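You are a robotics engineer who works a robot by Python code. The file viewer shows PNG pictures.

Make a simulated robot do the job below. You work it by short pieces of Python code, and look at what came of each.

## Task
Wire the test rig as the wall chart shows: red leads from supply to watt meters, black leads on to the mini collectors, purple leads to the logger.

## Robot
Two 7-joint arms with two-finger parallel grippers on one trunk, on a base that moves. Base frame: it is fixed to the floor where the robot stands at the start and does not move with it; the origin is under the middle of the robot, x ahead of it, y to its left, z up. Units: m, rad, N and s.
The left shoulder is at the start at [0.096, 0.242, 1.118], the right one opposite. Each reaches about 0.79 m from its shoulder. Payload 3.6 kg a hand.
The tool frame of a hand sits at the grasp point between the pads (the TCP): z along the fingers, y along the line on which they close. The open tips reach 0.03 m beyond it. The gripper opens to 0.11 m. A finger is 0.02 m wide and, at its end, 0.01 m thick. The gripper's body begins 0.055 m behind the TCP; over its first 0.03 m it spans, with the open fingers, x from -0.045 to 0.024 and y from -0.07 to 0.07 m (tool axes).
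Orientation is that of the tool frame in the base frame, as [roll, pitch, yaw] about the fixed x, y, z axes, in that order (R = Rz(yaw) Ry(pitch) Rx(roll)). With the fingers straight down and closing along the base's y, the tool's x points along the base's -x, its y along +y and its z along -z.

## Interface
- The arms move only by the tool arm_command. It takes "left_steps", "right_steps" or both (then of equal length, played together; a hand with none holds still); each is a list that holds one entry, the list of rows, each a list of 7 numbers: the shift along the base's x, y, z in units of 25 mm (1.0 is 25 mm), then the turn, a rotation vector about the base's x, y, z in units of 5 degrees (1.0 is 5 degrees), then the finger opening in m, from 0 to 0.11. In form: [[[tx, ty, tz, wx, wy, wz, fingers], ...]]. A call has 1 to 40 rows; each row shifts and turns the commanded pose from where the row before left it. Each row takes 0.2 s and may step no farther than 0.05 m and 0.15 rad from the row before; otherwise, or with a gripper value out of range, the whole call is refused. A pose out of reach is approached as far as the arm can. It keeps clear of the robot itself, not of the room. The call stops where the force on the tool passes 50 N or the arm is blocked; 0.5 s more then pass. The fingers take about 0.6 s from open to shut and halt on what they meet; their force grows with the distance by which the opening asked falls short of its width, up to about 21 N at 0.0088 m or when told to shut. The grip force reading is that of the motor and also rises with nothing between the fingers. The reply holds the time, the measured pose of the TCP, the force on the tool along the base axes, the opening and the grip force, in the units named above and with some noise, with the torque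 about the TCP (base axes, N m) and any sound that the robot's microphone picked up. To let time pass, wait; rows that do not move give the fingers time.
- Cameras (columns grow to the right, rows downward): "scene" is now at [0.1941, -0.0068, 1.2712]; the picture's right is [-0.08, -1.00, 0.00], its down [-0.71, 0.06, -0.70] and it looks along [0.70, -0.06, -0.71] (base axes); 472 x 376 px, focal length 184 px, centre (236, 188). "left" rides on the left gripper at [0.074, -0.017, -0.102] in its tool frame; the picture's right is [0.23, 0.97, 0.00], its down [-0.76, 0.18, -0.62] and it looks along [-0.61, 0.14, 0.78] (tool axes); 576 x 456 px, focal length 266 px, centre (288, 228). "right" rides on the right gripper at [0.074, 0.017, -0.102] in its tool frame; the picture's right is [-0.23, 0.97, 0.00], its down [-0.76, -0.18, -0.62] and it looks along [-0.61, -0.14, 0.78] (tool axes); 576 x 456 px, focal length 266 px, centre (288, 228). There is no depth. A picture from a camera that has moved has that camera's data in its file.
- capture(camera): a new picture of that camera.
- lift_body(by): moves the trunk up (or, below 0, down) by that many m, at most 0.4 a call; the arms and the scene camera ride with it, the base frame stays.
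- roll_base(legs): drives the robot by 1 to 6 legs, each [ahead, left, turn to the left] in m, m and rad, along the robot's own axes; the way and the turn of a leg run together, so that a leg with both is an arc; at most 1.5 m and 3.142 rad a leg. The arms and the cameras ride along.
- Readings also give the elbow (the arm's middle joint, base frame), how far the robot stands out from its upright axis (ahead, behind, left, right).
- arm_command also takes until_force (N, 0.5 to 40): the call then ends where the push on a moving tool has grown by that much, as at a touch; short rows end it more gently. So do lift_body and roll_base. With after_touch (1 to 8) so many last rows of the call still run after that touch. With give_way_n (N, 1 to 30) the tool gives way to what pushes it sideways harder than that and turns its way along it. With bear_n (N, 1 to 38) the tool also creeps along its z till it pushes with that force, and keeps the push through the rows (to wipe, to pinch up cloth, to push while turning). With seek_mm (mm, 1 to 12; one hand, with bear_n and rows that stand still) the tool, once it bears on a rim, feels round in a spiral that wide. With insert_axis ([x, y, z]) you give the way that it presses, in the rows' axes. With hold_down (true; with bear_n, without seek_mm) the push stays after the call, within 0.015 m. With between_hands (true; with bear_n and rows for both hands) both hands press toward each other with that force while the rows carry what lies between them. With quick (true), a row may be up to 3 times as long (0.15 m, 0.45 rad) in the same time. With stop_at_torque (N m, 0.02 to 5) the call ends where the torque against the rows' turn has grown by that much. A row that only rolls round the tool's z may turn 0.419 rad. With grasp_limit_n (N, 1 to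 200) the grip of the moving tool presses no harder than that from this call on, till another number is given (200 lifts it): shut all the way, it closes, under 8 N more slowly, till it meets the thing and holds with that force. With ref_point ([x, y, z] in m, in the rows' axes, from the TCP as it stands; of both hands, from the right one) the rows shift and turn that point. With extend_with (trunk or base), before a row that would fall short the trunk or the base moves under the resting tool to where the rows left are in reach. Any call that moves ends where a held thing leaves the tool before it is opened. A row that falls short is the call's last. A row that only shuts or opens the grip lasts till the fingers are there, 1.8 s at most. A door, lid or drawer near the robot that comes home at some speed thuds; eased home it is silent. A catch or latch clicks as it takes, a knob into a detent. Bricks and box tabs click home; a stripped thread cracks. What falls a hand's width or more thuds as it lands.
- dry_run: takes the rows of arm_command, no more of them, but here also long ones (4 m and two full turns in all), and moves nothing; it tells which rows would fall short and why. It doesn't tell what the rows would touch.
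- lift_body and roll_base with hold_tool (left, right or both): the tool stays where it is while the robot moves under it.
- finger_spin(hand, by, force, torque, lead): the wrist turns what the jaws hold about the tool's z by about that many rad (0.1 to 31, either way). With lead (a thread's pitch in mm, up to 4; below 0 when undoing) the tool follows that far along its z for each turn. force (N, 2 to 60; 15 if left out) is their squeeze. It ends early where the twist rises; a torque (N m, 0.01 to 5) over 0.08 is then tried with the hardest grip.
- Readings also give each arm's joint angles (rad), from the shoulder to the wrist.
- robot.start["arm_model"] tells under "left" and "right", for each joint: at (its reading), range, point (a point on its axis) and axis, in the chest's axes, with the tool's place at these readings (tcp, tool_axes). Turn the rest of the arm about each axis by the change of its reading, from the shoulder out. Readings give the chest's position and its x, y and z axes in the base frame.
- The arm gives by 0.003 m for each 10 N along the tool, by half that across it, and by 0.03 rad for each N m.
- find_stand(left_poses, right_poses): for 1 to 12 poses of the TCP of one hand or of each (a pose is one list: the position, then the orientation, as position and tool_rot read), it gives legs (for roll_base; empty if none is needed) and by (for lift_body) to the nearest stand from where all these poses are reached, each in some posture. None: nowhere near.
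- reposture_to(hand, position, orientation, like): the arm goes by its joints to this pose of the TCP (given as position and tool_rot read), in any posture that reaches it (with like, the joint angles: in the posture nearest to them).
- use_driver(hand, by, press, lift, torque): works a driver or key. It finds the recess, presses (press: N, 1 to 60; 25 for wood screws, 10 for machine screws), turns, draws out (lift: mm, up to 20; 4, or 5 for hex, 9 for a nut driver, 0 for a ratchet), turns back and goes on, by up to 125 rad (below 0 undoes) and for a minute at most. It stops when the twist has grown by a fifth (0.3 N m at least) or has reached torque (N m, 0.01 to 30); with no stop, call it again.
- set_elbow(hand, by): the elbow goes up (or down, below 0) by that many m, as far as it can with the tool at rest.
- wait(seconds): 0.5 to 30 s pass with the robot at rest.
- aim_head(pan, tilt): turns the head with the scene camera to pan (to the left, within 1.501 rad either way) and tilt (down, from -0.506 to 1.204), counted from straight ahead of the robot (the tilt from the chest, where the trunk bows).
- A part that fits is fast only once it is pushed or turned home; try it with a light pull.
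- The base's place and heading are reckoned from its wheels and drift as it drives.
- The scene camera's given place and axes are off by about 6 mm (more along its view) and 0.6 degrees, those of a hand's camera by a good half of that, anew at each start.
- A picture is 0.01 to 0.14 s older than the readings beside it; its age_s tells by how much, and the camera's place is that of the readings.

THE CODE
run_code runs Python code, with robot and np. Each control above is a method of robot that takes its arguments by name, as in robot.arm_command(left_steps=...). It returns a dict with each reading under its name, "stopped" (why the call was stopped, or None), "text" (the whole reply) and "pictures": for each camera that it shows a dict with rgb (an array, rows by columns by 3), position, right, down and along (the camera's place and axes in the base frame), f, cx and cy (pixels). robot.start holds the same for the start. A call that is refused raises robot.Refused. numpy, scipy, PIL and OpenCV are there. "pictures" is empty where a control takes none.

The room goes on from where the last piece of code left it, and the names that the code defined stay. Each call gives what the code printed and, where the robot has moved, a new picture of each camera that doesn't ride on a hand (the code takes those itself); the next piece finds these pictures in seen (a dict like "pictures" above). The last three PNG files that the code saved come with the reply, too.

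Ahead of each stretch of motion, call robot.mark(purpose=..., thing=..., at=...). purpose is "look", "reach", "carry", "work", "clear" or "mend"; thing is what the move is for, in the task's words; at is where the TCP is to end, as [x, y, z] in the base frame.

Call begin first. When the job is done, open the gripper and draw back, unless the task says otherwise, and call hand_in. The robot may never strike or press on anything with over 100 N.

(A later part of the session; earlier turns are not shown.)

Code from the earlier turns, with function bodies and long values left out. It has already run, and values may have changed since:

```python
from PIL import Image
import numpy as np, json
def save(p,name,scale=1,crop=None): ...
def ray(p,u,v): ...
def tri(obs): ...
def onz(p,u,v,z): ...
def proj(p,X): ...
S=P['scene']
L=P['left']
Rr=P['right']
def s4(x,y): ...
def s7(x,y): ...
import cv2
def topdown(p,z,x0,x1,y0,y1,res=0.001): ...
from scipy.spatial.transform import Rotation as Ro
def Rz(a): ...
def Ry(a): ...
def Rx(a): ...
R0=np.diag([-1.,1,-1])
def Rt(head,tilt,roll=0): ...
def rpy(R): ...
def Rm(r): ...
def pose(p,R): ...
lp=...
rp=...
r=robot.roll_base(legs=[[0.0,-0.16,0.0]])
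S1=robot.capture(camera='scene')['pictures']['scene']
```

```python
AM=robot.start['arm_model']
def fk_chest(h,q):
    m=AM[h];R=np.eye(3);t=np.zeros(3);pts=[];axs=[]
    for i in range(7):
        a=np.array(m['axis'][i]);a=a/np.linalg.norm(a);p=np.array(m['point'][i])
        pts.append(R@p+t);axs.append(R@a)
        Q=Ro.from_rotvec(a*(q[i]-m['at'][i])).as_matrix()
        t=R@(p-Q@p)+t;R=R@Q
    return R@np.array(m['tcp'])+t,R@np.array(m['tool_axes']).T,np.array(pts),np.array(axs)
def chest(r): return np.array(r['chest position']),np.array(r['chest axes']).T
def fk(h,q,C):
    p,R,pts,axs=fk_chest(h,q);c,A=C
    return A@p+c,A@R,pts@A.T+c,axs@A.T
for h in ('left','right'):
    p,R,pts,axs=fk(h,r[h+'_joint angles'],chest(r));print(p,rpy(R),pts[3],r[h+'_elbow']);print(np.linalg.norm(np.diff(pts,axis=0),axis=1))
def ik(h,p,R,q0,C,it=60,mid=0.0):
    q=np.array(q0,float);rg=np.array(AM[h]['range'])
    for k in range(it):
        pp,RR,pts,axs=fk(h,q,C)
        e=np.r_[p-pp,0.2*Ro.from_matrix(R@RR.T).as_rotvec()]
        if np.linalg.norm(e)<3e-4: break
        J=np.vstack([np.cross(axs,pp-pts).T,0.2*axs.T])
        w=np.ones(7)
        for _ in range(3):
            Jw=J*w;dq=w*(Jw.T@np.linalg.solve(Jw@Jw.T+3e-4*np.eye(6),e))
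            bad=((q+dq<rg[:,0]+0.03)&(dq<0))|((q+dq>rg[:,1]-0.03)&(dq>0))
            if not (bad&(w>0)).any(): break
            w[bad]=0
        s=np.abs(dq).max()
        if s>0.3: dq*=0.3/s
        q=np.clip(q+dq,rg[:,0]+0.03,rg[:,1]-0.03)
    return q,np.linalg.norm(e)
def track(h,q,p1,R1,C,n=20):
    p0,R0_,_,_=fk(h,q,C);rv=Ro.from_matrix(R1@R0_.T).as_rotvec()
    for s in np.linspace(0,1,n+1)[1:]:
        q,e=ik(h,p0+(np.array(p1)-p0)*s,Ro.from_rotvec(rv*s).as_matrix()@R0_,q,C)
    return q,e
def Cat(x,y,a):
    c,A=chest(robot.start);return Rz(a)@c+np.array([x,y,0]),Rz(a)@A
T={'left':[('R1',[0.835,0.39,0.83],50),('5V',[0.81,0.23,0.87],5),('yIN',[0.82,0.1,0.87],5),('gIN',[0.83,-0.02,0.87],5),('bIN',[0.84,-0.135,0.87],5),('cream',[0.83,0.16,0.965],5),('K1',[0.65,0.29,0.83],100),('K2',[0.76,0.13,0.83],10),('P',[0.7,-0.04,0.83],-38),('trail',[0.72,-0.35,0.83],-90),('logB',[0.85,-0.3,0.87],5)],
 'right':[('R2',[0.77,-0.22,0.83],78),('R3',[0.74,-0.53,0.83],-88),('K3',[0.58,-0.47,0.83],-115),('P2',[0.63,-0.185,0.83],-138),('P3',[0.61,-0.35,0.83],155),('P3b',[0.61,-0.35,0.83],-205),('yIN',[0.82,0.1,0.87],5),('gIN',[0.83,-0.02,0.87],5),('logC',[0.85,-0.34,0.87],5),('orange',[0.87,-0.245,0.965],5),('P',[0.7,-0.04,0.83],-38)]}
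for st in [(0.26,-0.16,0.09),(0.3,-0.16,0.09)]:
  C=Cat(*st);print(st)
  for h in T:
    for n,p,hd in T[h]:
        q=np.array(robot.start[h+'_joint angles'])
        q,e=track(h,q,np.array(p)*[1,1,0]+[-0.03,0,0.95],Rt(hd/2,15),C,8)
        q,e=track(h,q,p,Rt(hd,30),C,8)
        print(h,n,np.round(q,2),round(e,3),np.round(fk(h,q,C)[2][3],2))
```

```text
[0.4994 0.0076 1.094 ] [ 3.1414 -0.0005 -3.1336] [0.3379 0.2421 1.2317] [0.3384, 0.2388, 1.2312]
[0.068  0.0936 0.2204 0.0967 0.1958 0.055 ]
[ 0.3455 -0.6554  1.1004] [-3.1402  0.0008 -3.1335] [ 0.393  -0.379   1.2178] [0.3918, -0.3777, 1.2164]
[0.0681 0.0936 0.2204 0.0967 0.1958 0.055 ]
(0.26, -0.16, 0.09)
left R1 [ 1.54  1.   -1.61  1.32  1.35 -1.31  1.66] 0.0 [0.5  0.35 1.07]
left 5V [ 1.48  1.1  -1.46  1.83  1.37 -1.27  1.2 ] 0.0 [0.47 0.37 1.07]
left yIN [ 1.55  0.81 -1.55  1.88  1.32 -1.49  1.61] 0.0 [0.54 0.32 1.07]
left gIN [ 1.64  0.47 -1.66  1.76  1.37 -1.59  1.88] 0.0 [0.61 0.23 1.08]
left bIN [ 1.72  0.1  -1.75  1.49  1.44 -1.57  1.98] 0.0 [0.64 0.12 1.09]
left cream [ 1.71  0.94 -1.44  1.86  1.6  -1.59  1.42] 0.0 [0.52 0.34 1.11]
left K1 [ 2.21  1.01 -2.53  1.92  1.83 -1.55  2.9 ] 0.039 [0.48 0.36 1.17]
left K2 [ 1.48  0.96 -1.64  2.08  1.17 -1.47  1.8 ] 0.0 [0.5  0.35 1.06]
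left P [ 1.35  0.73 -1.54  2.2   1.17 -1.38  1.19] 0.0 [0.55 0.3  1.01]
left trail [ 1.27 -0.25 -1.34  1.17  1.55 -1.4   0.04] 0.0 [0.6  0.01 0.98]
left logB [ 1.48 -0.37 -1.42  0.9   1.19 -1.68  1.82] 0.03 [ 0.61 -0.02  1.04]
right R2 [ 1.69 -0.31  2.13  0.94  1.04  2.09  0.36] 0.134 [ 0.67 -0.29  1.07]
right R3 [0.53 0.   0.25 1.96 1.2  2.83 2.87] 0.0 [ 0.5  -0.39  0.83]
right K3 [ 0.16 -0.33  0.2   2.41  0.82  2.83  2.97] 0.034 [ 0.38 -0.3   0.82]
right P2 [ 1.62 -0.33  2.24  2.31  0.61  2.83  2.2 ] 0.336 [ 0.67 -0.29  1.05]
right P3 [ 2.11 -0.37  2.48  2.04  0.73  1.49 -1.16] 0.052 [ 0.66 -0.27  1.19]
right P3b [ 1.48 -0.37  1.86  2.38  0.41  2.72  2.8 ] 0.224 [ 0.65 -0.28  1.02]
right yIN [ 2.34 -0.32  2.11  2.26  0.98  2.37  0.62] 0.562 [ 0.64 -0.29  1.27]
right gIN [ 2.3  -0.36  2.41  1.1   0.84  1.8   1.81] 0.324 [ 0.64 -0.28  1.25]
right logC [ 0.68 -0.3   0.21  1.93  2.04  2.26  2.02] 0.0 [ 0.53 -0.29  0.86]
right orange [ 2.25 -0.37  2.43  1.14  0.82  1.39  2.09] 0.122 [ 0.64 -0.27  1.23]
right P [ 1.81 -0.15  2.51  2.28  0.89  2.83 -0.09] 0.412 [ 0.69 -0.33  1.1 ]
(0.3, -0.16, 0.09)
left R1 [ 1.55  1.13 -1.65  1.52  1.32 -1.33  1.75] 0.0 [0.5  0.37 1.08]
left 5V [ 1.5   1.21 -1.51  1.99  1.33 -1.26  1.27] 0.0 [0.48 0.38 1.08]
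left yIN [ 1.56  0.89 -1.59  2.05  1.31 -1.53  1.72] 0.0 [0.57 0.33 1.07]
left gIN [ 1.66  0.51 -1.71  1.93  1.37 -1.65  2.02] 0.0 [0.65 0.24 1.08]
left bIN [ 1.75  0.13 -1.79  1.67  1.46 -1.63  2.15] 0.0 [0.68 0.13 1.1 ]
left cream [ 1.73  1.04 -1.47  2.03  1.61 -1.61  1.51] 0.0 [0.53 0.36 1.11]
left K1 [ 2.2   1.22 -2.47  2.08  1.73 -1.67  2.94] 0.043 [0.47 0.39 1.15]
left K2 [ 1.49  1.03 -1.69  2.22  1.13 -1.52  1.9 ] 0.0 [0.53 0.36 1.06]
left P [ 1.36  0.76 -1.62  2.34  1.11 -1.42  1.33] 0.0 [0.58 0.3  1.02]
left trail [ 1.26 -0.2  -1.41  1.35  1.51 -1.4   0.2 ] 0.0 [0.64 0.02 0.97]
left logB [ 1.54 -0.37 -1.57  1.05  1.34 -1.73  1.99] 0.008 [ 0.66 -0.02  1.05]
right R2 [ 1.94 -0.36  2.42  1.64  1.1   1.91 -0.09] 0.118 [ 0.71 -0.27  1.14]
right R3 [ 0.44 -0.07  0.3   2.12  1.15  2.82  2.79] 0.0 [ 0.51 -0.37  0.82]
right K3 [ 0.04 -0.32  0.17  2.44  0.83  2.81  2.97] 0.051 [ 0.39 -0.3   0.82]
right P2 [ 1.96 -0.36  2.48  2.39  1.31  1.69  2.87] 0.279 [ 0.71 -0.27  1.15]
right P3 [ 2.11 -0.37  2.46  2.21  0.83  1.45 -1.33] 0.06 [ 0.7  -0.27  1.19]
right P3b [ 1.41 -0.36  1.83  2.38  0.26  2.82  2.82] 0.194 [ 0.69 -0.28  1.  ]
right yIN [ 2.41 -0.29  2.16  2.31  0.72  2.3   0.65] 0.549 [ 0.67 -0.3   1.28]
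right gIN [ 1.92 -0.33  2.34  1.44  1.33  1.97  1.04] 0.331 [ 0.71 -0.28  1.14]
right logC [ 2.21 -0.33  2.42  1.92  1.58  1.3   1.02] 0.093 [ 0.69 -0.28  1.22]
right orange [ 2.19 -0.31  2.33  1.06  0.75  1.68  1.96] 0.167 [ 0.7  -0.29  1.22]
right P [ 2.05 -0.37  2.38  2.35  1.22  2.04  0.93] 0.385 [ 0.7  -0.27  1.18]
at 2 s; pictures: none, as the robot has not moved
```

```python
rng=np.random.default_rng(0)
def sols(h,p,R,C,n=30):
    out=[]
    for k in range(n):
        q0=np.array([1.5,0.7,-1.5,1.8,rng.uniform(-2.8,2.8),rng.choice([-1.5,1.5]),rng.uniform(-3,3)])+np.r_[rng.normal(0,0.3,4),0,0,0]
        q,e=ik(h,np.array(p),R,q0,C)
        if e<1e-3:
            el=fk(h,q,C)[2][3]
            if el[2]>0.97 and q[2]<-0.5: out.append((q,el))
    res={}
    for q,el in out:
        key=(int(np.sign(q[5])),int(np.sign(q[4])))
        c=abs(el[2]-1.08)
        if key not in res or c<res[key][0]: res[key]=(c,q,el)
    return res
C=Cat(0.28,-0.16,0.09)
for h in T:
    for n,p,hd in T[h]:
        rs=sols(h,p,Rt(hd,30),C,16)
        print(h,n,hd,' | '.join(str(np.round(rs[k][1],1))+' %.2f'%rs[k][2][2] for k in sorted(rs)))
```

```text
left R1 50 [ 1.6  1.1 -1.7  1.4  1.4 -1.3  1.7] 1.08 | [ 1.5  1.1 -1.6  1.4 -2.6  1.3 -2.2] 1.07
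left 5V 5 [ 1.5  1.2 -1.4  1.9  1.3 -1.3  1.2] 1.07 | [ 1.7  1.2 -1.8  1.9 -2.4  1.2 -2.5] 1.11
left yIN 5 [ 1.7  0.8 -1.7  2.   1.3 -1.4  1.7] 1.09 | [ 1.7  0.8 -1.8  2.  -2.6  1.4 -2.2] 1.10
left gIN 5 [ 1.6  0.5 -1.7  1.8  1.4 -1.6  1.9] 1.07 | [ 1.8  0.5 -1.9  1.8 -2.6  1.5 -2. ] 1.12
left bIN 5 [ 1.7  0.1 -1.7  1.6  1.4 -1.7  2.1] 1.08 | [ 2.2 -0.1 -2.4  1.6 -2.   0.9 -1.6] 1.22
left cream 5 [ 1.5  1.  -1.2  1.9  1.6 -1.8  1.5] 1.07 | [ 2.   1.  -1.8  1.9 -2.4  1.4 -2.5] 1.15
left K1 100 [ 1.1  1.2 -1.2  2.1  1.8 -2.4 -2.9] 1.04 | [ 1.8  1.2 -2.   2.1 -2.8  2.  -1.2] 1.10 | [ 0.8  1.1 -0.8  2.1  2.8  2.7 -1.9] 0.99
left K2 10 [ 1.5  1.  -1.7  2.2  1.1 -1.5  1.9] 1.07 | [ 1.7  1.  -1.9  2.2 -2.8  1.4 -2. ] 1.09
left P -38 [ 1.7  0.7 -1.9  2.3  1.1 -1.2  1.4] 1.08
left trail -90 [ 1.7 -0.3 -1.9  1.3  1.9 -0.9  0. ] 1.09 | [ 1.7 -0.2 -1.9  1.3 -1.7  0.9  2.7] 1.08
left logB 5 
right R2 78 [ 1.6  0.8 -1.8  2.   1.6 -0.9  0.2] 1.07 | [ 1.6  0.8 -1.8  2.  -2.   0.9  2.8] 1.08
right R3 -88 [ 1.5  1.2 -1.6  2.   1.8 -2.2 -3. ] 1.07 | [ 1.6  1.2 -1.8  2.  -2.8  2.1 -1.3] 1.09 | [ 0.8  1.  -0.8  2.   2.7  2.8 -2.1] 0.98
right K3 -115 [ 2.1  1.  -2.5  2.5  1.9 -1.9 -2.2] 1.15
right P2 -138 [ 1.6  0.2 -1.7  1.8  2.5 -2.2 -1.4] 1.04 | [ 1.8  0.2 -1.9  1.8 -1.8  1.8  0.3] 1.10
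right P3 155 [ 1.6  1.1 -1.8  2.2  2.2 -1.5 -1.2] 1.08 | [ 1.5  1.1 -1.7  2.2 -1.8  1.6  1.1] 1.07
right P3b -205 [ 1.5  1.1 -1.7  2.2  2.2 -1.6 -1.2] 1.07 | [ 1.6  1.1 -1.8  2.2 -1.8  1.5  1.1] 1.08
right yIN 5 
right gIN 5 [ 1.6 -0.1 -1.7  1.4  1.4 -1.7  2. ] 1.07 | [ 1.7 -0.1 -1.7  1.4 -2.7  1.6 -2.1] 1.08
right logC 5 [ 1.4  0.9 -1.4  2.   1.3 -1.6  1.6] 1.05 | [ 1.6  0.9 -1.7  2.  -2.7  1.4 -2.3] 1.08
right orange 5 [ 1.9  0.6 -1.6  1.9  1.6 -1.7  1.8] 1.14 | [ 1.8  0.6 -1.6  1.9 -2.6  1.7 -2.4] 1.12
right P -38 [ 1.6 -0.3 -1.8  1.5  1.9 -2.2 -3. ] 1.06 | [ 1.8 -0.3 -2.   1.5 -2.5  2.  -1.2] 1.11
at 2 s; pictures: none, as the robot has not moved
```

```python
robot.mark(purpose="reach",thing="test rig and red leads",at=[0.76,0.04,1.09])
r=robot.roll_base(legs=[[0.27,-0.015,0.08]])
print(r['text'])
r=robot.aim_head(pan=0.0,tilt=0.92)
def cap(c): return robot.capture(camera=c)['pictures'][c]
S2=cap('scene');L2=cap('left');R2=cap('right')
save(S2,'s.png',3)
save(L2,'l.png',2)
save(R2,'r.png',2)
```

```text
clock: 6.0
left_position: [0.7544, 0.0376, 1.0947]
left_tool_rot: [3.141, -0.002, -3.062]
left_wrist_force: [-0.4, -0.5, 0.2]
left_moment: [0.0, 0.01, -0.01]
left_finger_gap: 0.1099
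left_finger_force: 0.0
left_joint angles: [2.229, 0.618, -1.646, 1.674, 2.683, -2.126, 1.803]
left_elbow: [0.5765, 0.2598, 1.2333]
right_position: [0.6492, -0.6334, 1.0992]
right_tool_rot: [3.142, -0.003, -3.062]
right_wrist_force: [1.3, 0.5, 0.9]
right_moment: [0.01, 0.01, 0.0]
right_finger_gap: 0.1099
right_finger_force: 0.1
right_joint angles: [2.08, -0.15, 1.269, 1.906, 0.372, 2.236, 0.497]
right_elbow: [0.6767, -0.3575, 1.2147]
trunk travel left (down, up): [-0.235, 0.528]
robot x, y, heading: [0.2661, -0.1679, 0.077]
stands out: [0.558, 0.296, 0.465, 0.569]
chest position: [0.3436, -0.1599, 1.1219]
chest axes: [[0.974, 0.0772, -0.213], [-0.079, 0.9969, 0.0001], [0.2123, 0.0167, 0.9771]]
head pan, tilt: [-0.08, 0.792]
at 7 s; pictures: scene, s.png, l.png, r.png
```

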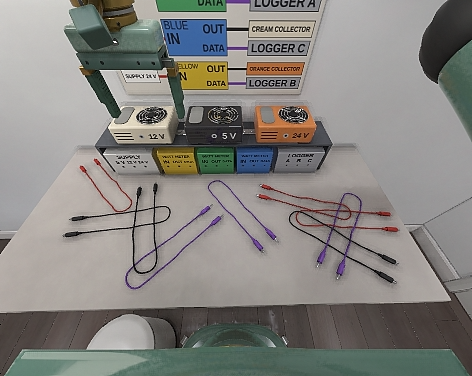

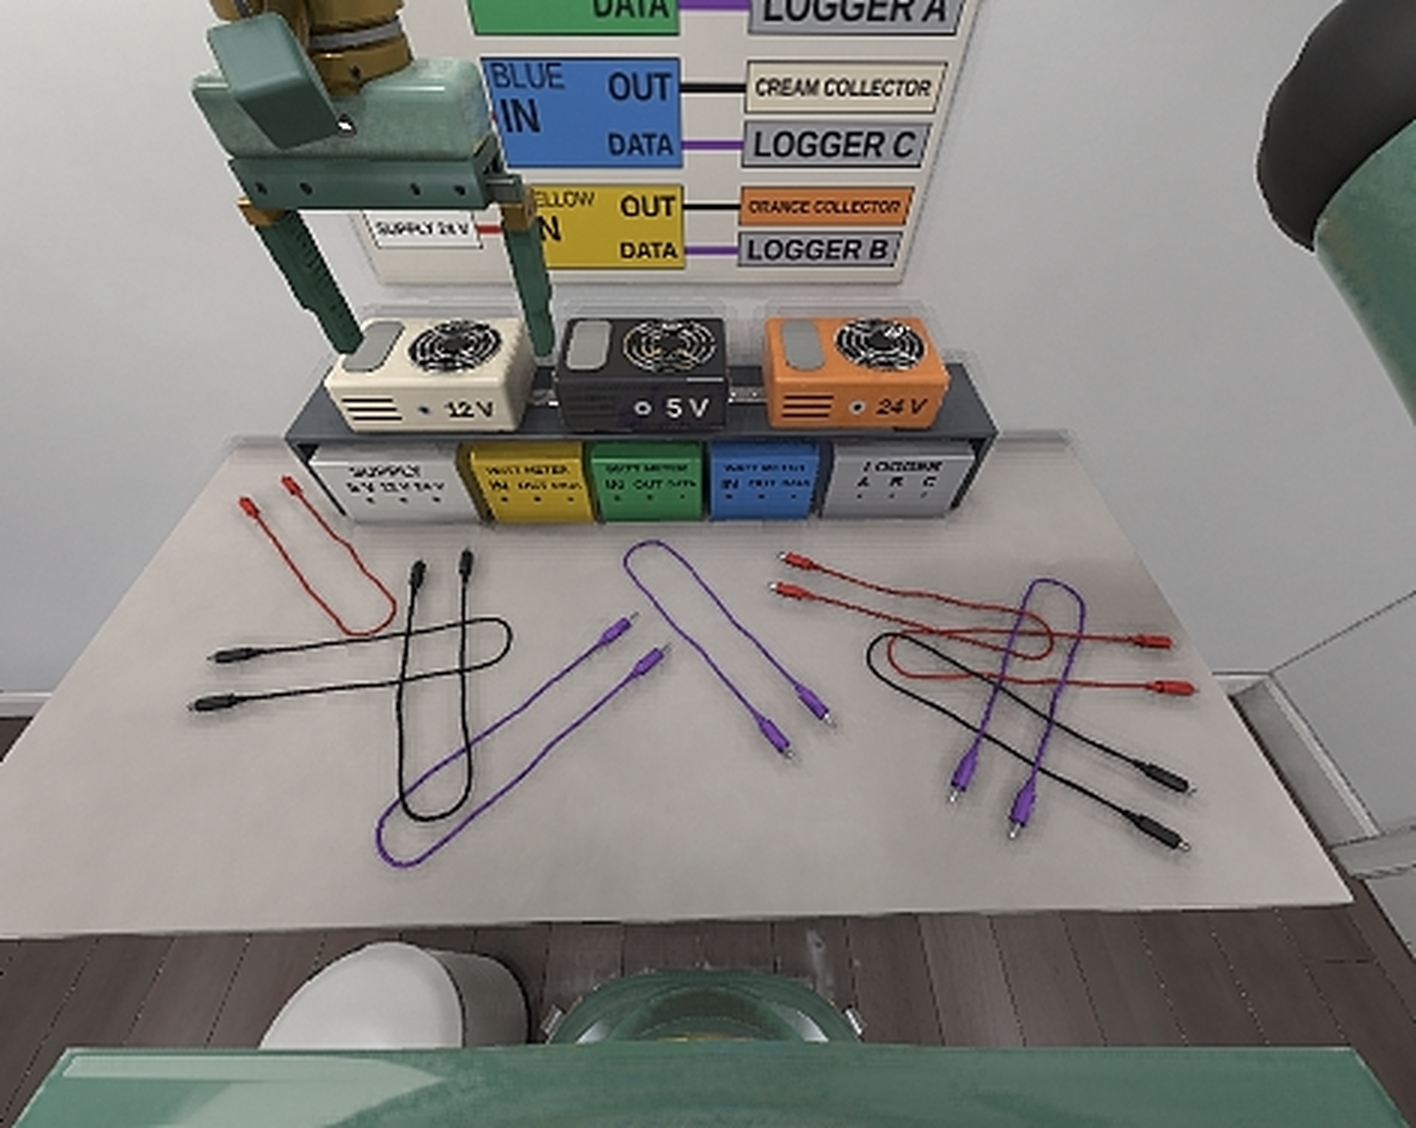

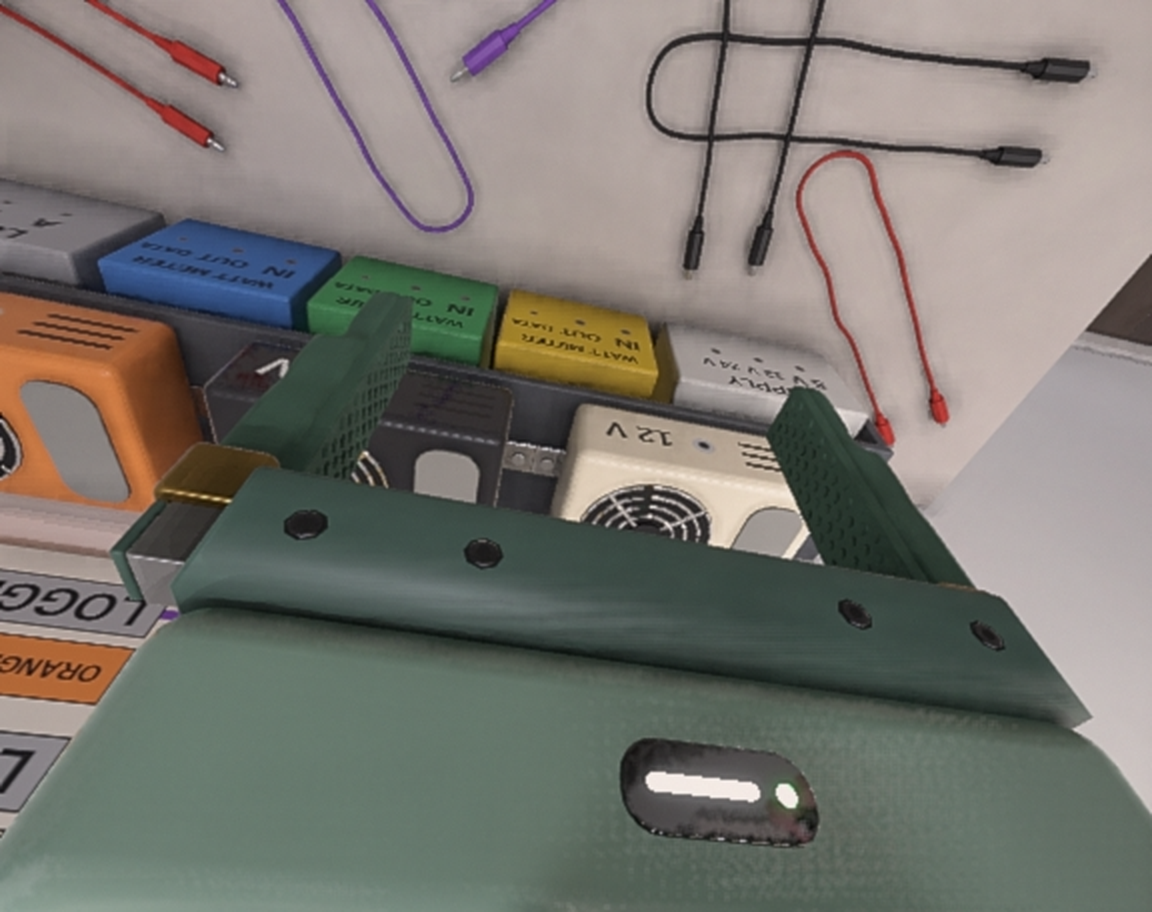

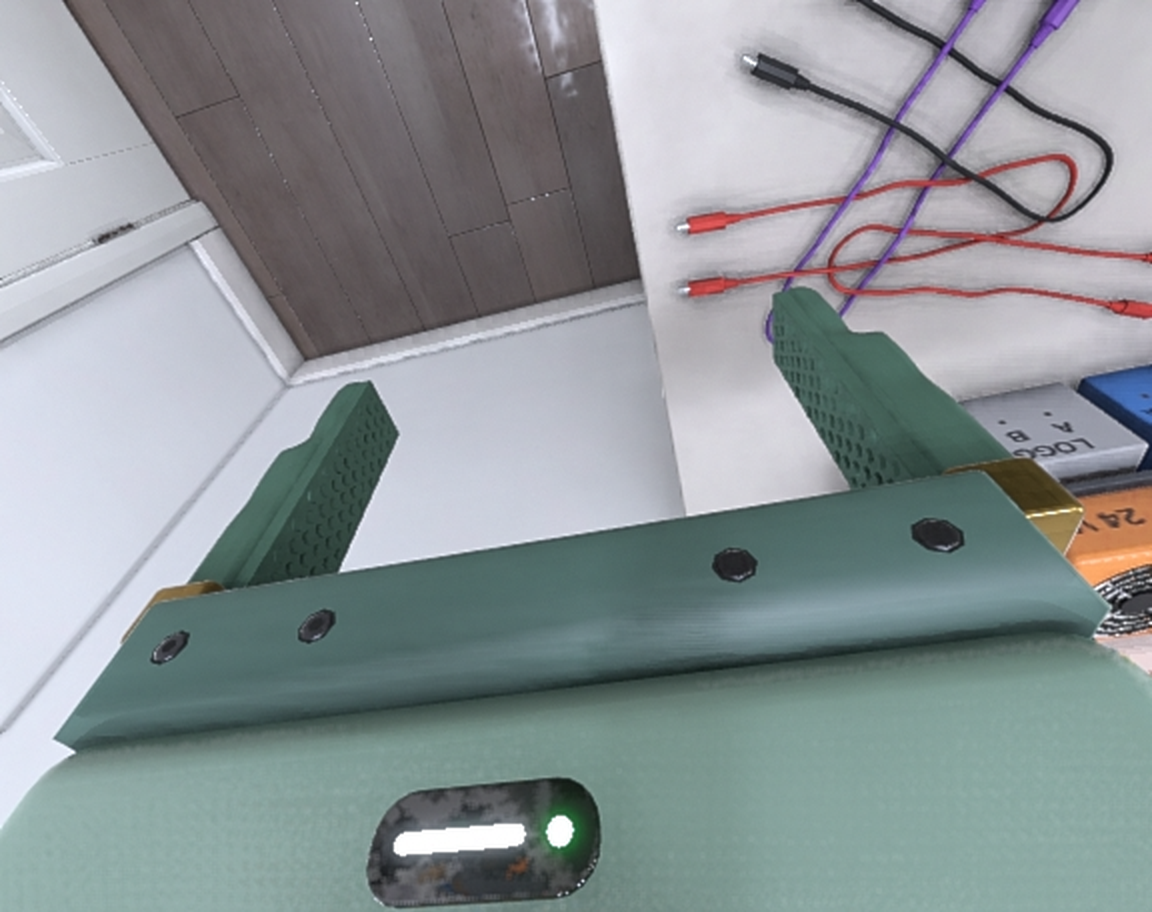

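```python
def capn(c,n=4):
    ps=[cap(c) for _ in range(n)]
    p=dict(ps[0]);p['rgb']=np.mean([q['rgb'] for q in ps],0)
    for k in ('position','right','down','along'): p[k]=np.mean([q[k] for q in ps],0)
    return p
S2=capn('scene');L2=capn('left');R2=capn('right')
def crop(p,box,scale,grid=10):
    x0,y0,x1,y1=[int(b) for b in box]
    im=Image.fromarray(np.clip(p['rgb'],0,255).astype(np.uint8)).crop((x0,y0,x1,y1))
    im=np.array(im.resize(((x1-x0)*scale,(y1-y0)*scale),Image.BICUBIC))
    if grid:
        for x in range((x0//grid+1)*grid,x1,grid):
            c=(x-x0)*scale;cv2.line(im,(c,0),(c,7),(255,255,0),1)
            if x%(2*grid)==0: cv2.putText(im,str(x),(c-13,20),0,0.42,(0,0,255),1)
        for y in range((y0//grid+1)*grid,y1,grid):
            c=(y-y0)*scale;cv2.line(im,(0,c),(7,c),(255,255,0),1)
            if y%(2*grid)==0: cv2.putText(im,str(y),(9,c+4),0,0.42,(0,0,255),1)
    return im
def out(name,*ims,vert=False):
    if vert:
        w=max(i.shape[1] for i in ims);ims=[np.pad(i,((0,4),(0,w-i.shape[1]),(0,0))) for i in ims];im=np.vstack(ims)
    else:
        h=max(i.shape[0] for i in ims);ims=[np.pad(i,((0,h-i.shape[0]),(0,4),(0,0))) for i in ims];im=np.hstack(ims)
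    Image.fromarray(im).save(name)
out('a.png',crop(R2,(330,0,576,180),6))
out('b.png',crop(L2,(60,10,130,85),8),crop(L2,(215,0,275,50),8),crop(L2,(490,20,555,90),6))
out('c.png',crop(S2,(90,120,340,180),6),crop(L2,(240,130,490,240),6),vert=True)
print(onz(S2,235,323,0.25),onz(S2,184,340,0.2),onz(S2,286,340,0.2),onz(S2,177,335,0.0))
```

```text
[ 0.4687 -0.1442  0.25  ] [0.3908 0.0773 0.2   ] [ 0.4265 -0.3752  0.2   ] [0.3965 0.1627 0.    ]
at 7 s; pictures: a.png, b.png, c.png
```

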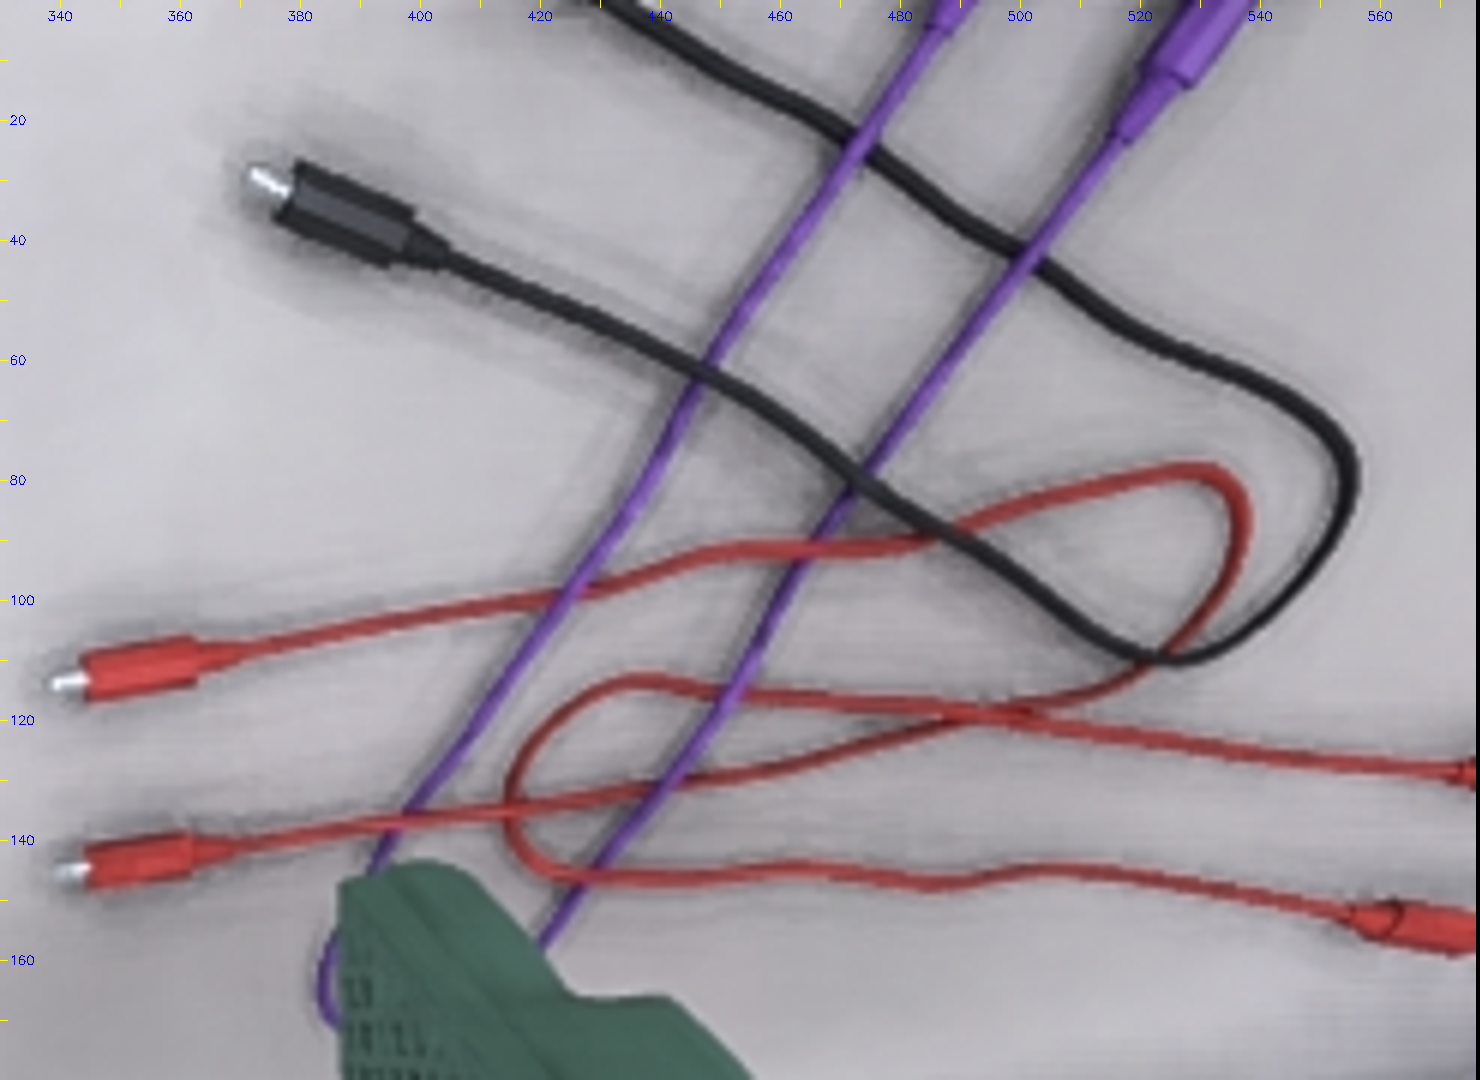

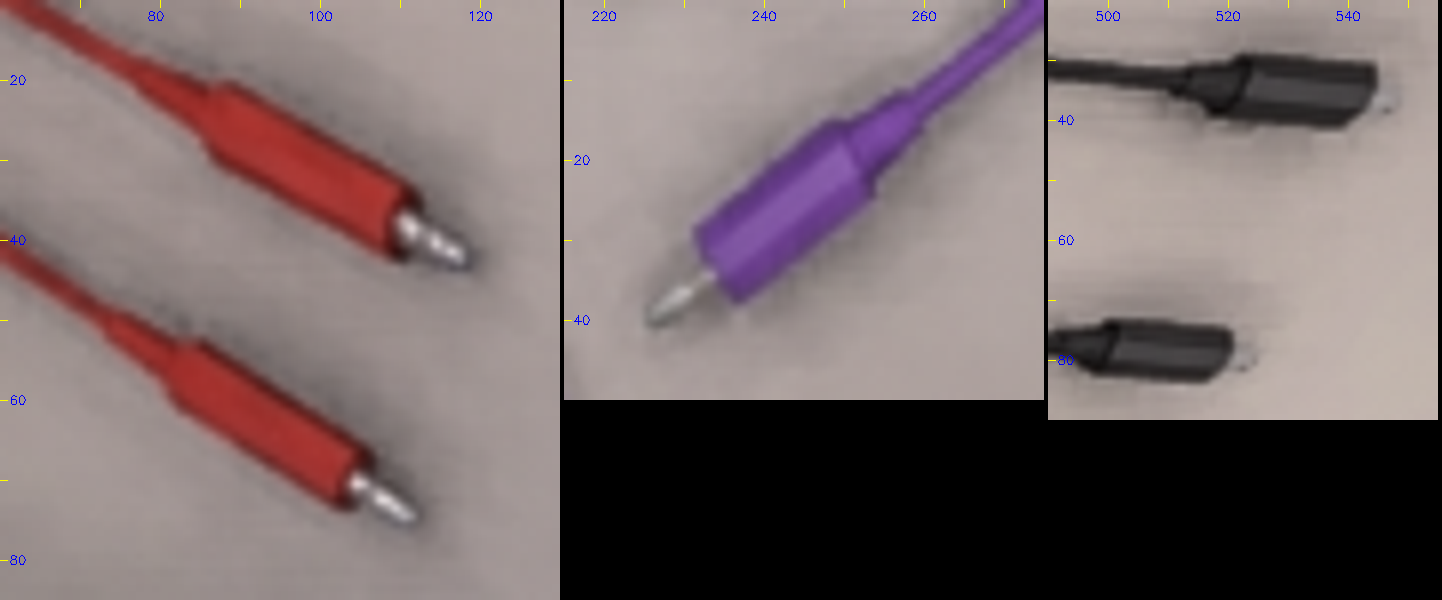

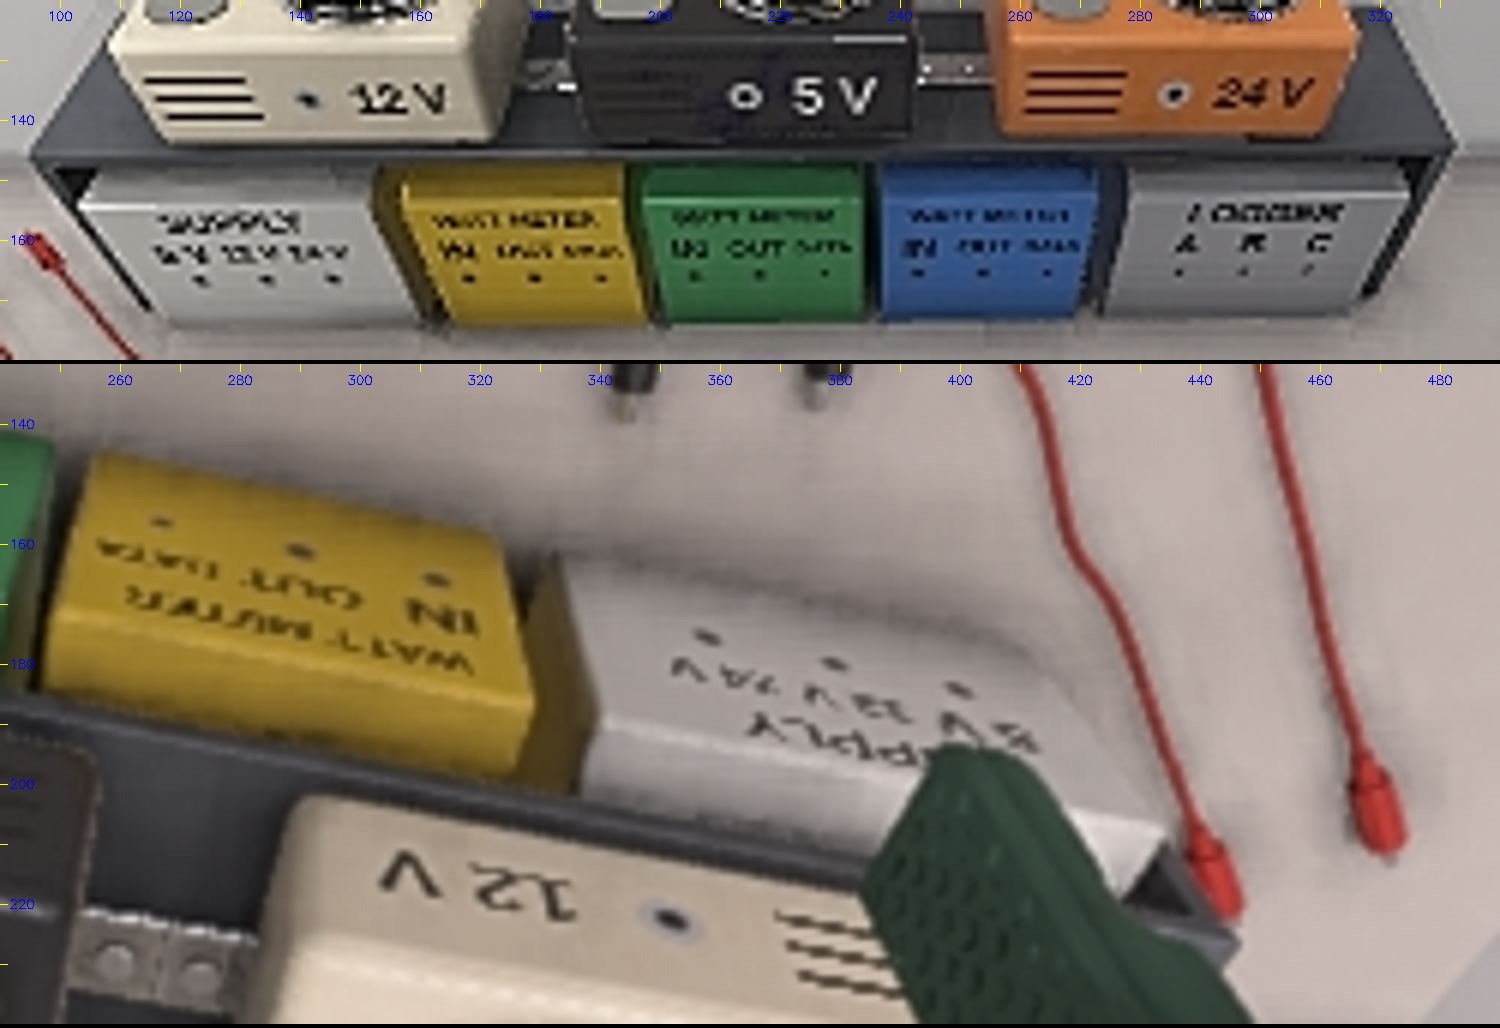

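```python
def read(n=6):
    rs=[robot.capture(camera='scene') for _ in range(n)]
    return rs
rs=read()
print(rs[0].keys())
print(rs[0]['text'])
for c in ('left','right'):
    ps=[cap(c) for _ in range(6)]
    print(np.std([p['position'] for p in ps],0),np.std([p['along'] for p in ps],0),np.mean([p['position'] for p in ps],0))
out('a.png',crop(L2,(140,135,220,245),8),crop(L2,(375,185,460,295),8))
out('b.png',crop(R2,(120,180,210,295),8),crop(R2,(378,135,460,250),8))
sS={'s5':(123.5,166.5),'s12':(134.6,166.5),'s24':(145.6,166.4),'yI':(168.2,166.3),'yO':(179.2,166.2),'yD':(190.3,166.2),'cream':(141.5,136.6)}
sL={'s5':(399.8,184.2),'s12':(379,180),'s24':(357.8,175.4),'yI':(312.8,166),'yO':(290,161.2),'yD':(267,156.5),'cream':(351.8,222.5)}
for k in sS: print(k,tri([(S2,*sS[k]),(L2,*sL[k])]))
```

```text
dict_keys(['stopped', 'text', 'taken', 'pictures'])
taken
[0. 0. 0.] [0. 0. 0.] [0.6829 0.0145 1.1957]
[0. 0. 0.] [0. 0. 0.] [ 0.5743 -0.6237  1.2014]
s5 (array([0.8153, 0.2247, 0.8541]), [0.0021, 0.0021])
s12 (array([0.8198, 0.1935, 0.8516]), [0.0027, 0.0027])
s24 (array([0.8234, 0.1611, 0.8505]), [0.0032, 0.0032])
yI (array([0.8326, 0.0953, 0.8455]), [0.0042, 0.0042])
yO (array([0.8369, 0.0623, 0.8435]), [0.0046, 0.0046])
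yD (array([0.8423, 0.0295, 0.8397]), [0.0052, 0.0052])
cream (array([0.8402, 0.1392, 0.9497]), [0.0034, 0.0034])
at 7 s; pictures: a.png, b.png
```

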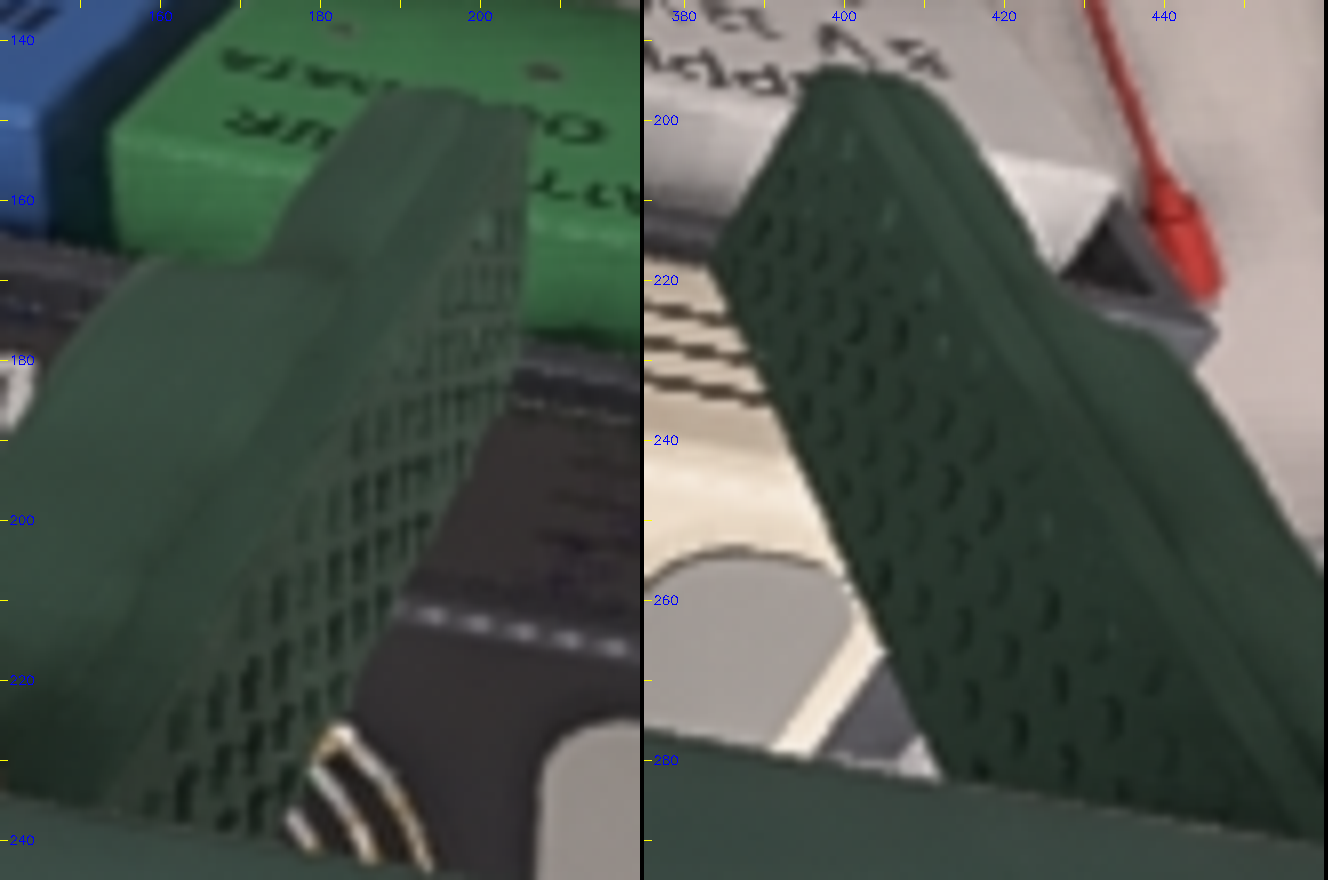

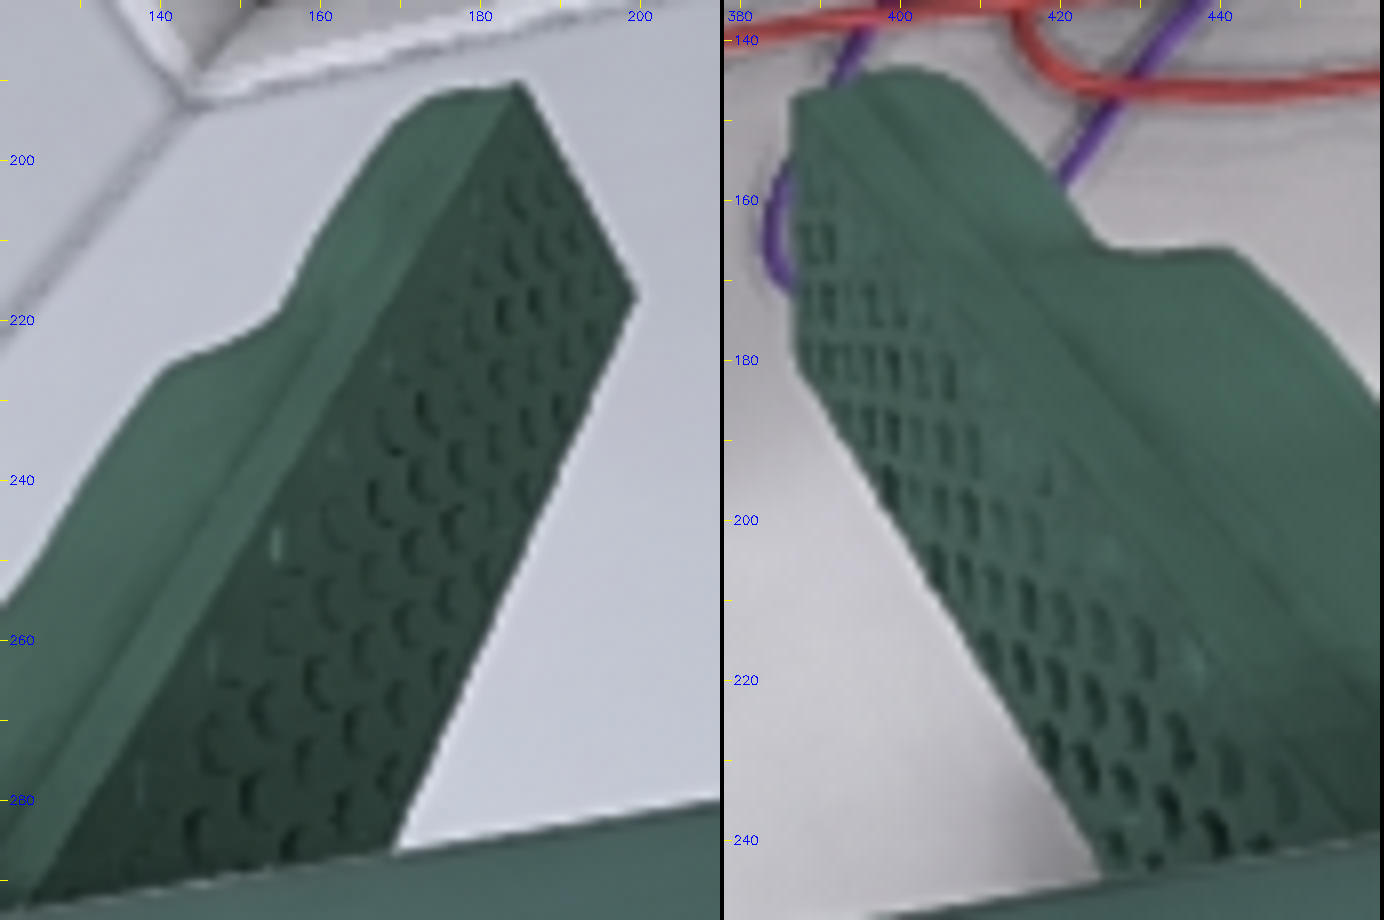

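```python
from scipy.optimize import least_squares
def camR(p): 
    M=np.column_stack([p['right'],p['down'],p['along']]);u,s,vt=np.linalg.svd(M);return u@vt
# nominal mount from readings so far
def mount(h,r,p):
    R=Rm(r[h+'_tool_rot']);return R.T@(p['position']-np.array(r[h+'_position'])),R.T@camR(p)
ms=[mount('left',robot.start,L),mount('left',r,L2),mount('right',robot.start,Rr),mount('right',r,R2)]
for m in ms: print(m[0],m[1].T.ravel())
Mi=np.diag([1,-1,1.])
Rl=np.mean([ms[0][1],ms[1][1],Mi@ms[2][1]@np.diag([-1,1,1]),Mi@ms[3][1]@np.diag([-1,1,1])],0)
u,s,vt=np.linalg.svd(Rl);Rl=u@vt
MOUNT={'left':(np.array([0.0738,-0.0173,-0.102]),Rl),'right':(np.array([0.0738,0.0173,-0.102]),Mi@Rl@np.diag([-1,1,1]))}
print(Rl.T)
out('a.png',crop(S2,(55,150,225,300),8))
out('b.png',crop(S2,(195,170,410,290),7))
out('c.png',crop(R2,(470,180,576,280),8),crop(L2,(10,90,260,170),4))
```

```text
[ 0.073  -0.0179 -0.1032] [ 0.2274  0.9738 -0.0001 -0.7607  0.1776 -0.6244 -0.608   0.142   0.7811]
[ 0.0729 -0.0174 -0.1008] [ 0.229   0.9734  0.0009 -0.7611  0.1797 -0.6233 -0.6069  0.142   0.782 ]
[ 0.0722  0.0178 -0.1013] [-0.2268  0.9739  0.0012 -0.7613 -0.1765 -0.6239 -0.6074 -0.1424  0.7815]
[ 0.0738  0.0153 -0.1018] [-0.2268  0.9739 -0.0016 -0.7602 -0.178  -0.6248 -0.6088 -0.1405  0.7808]
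[[ 0.2275  0.9738  0.0003]
 [-0.7608  0.178  -0.6241]
 [-0.6078  0.1417  0.7814]]
at 7 s; pictures: a.png, b.png, c.png
```

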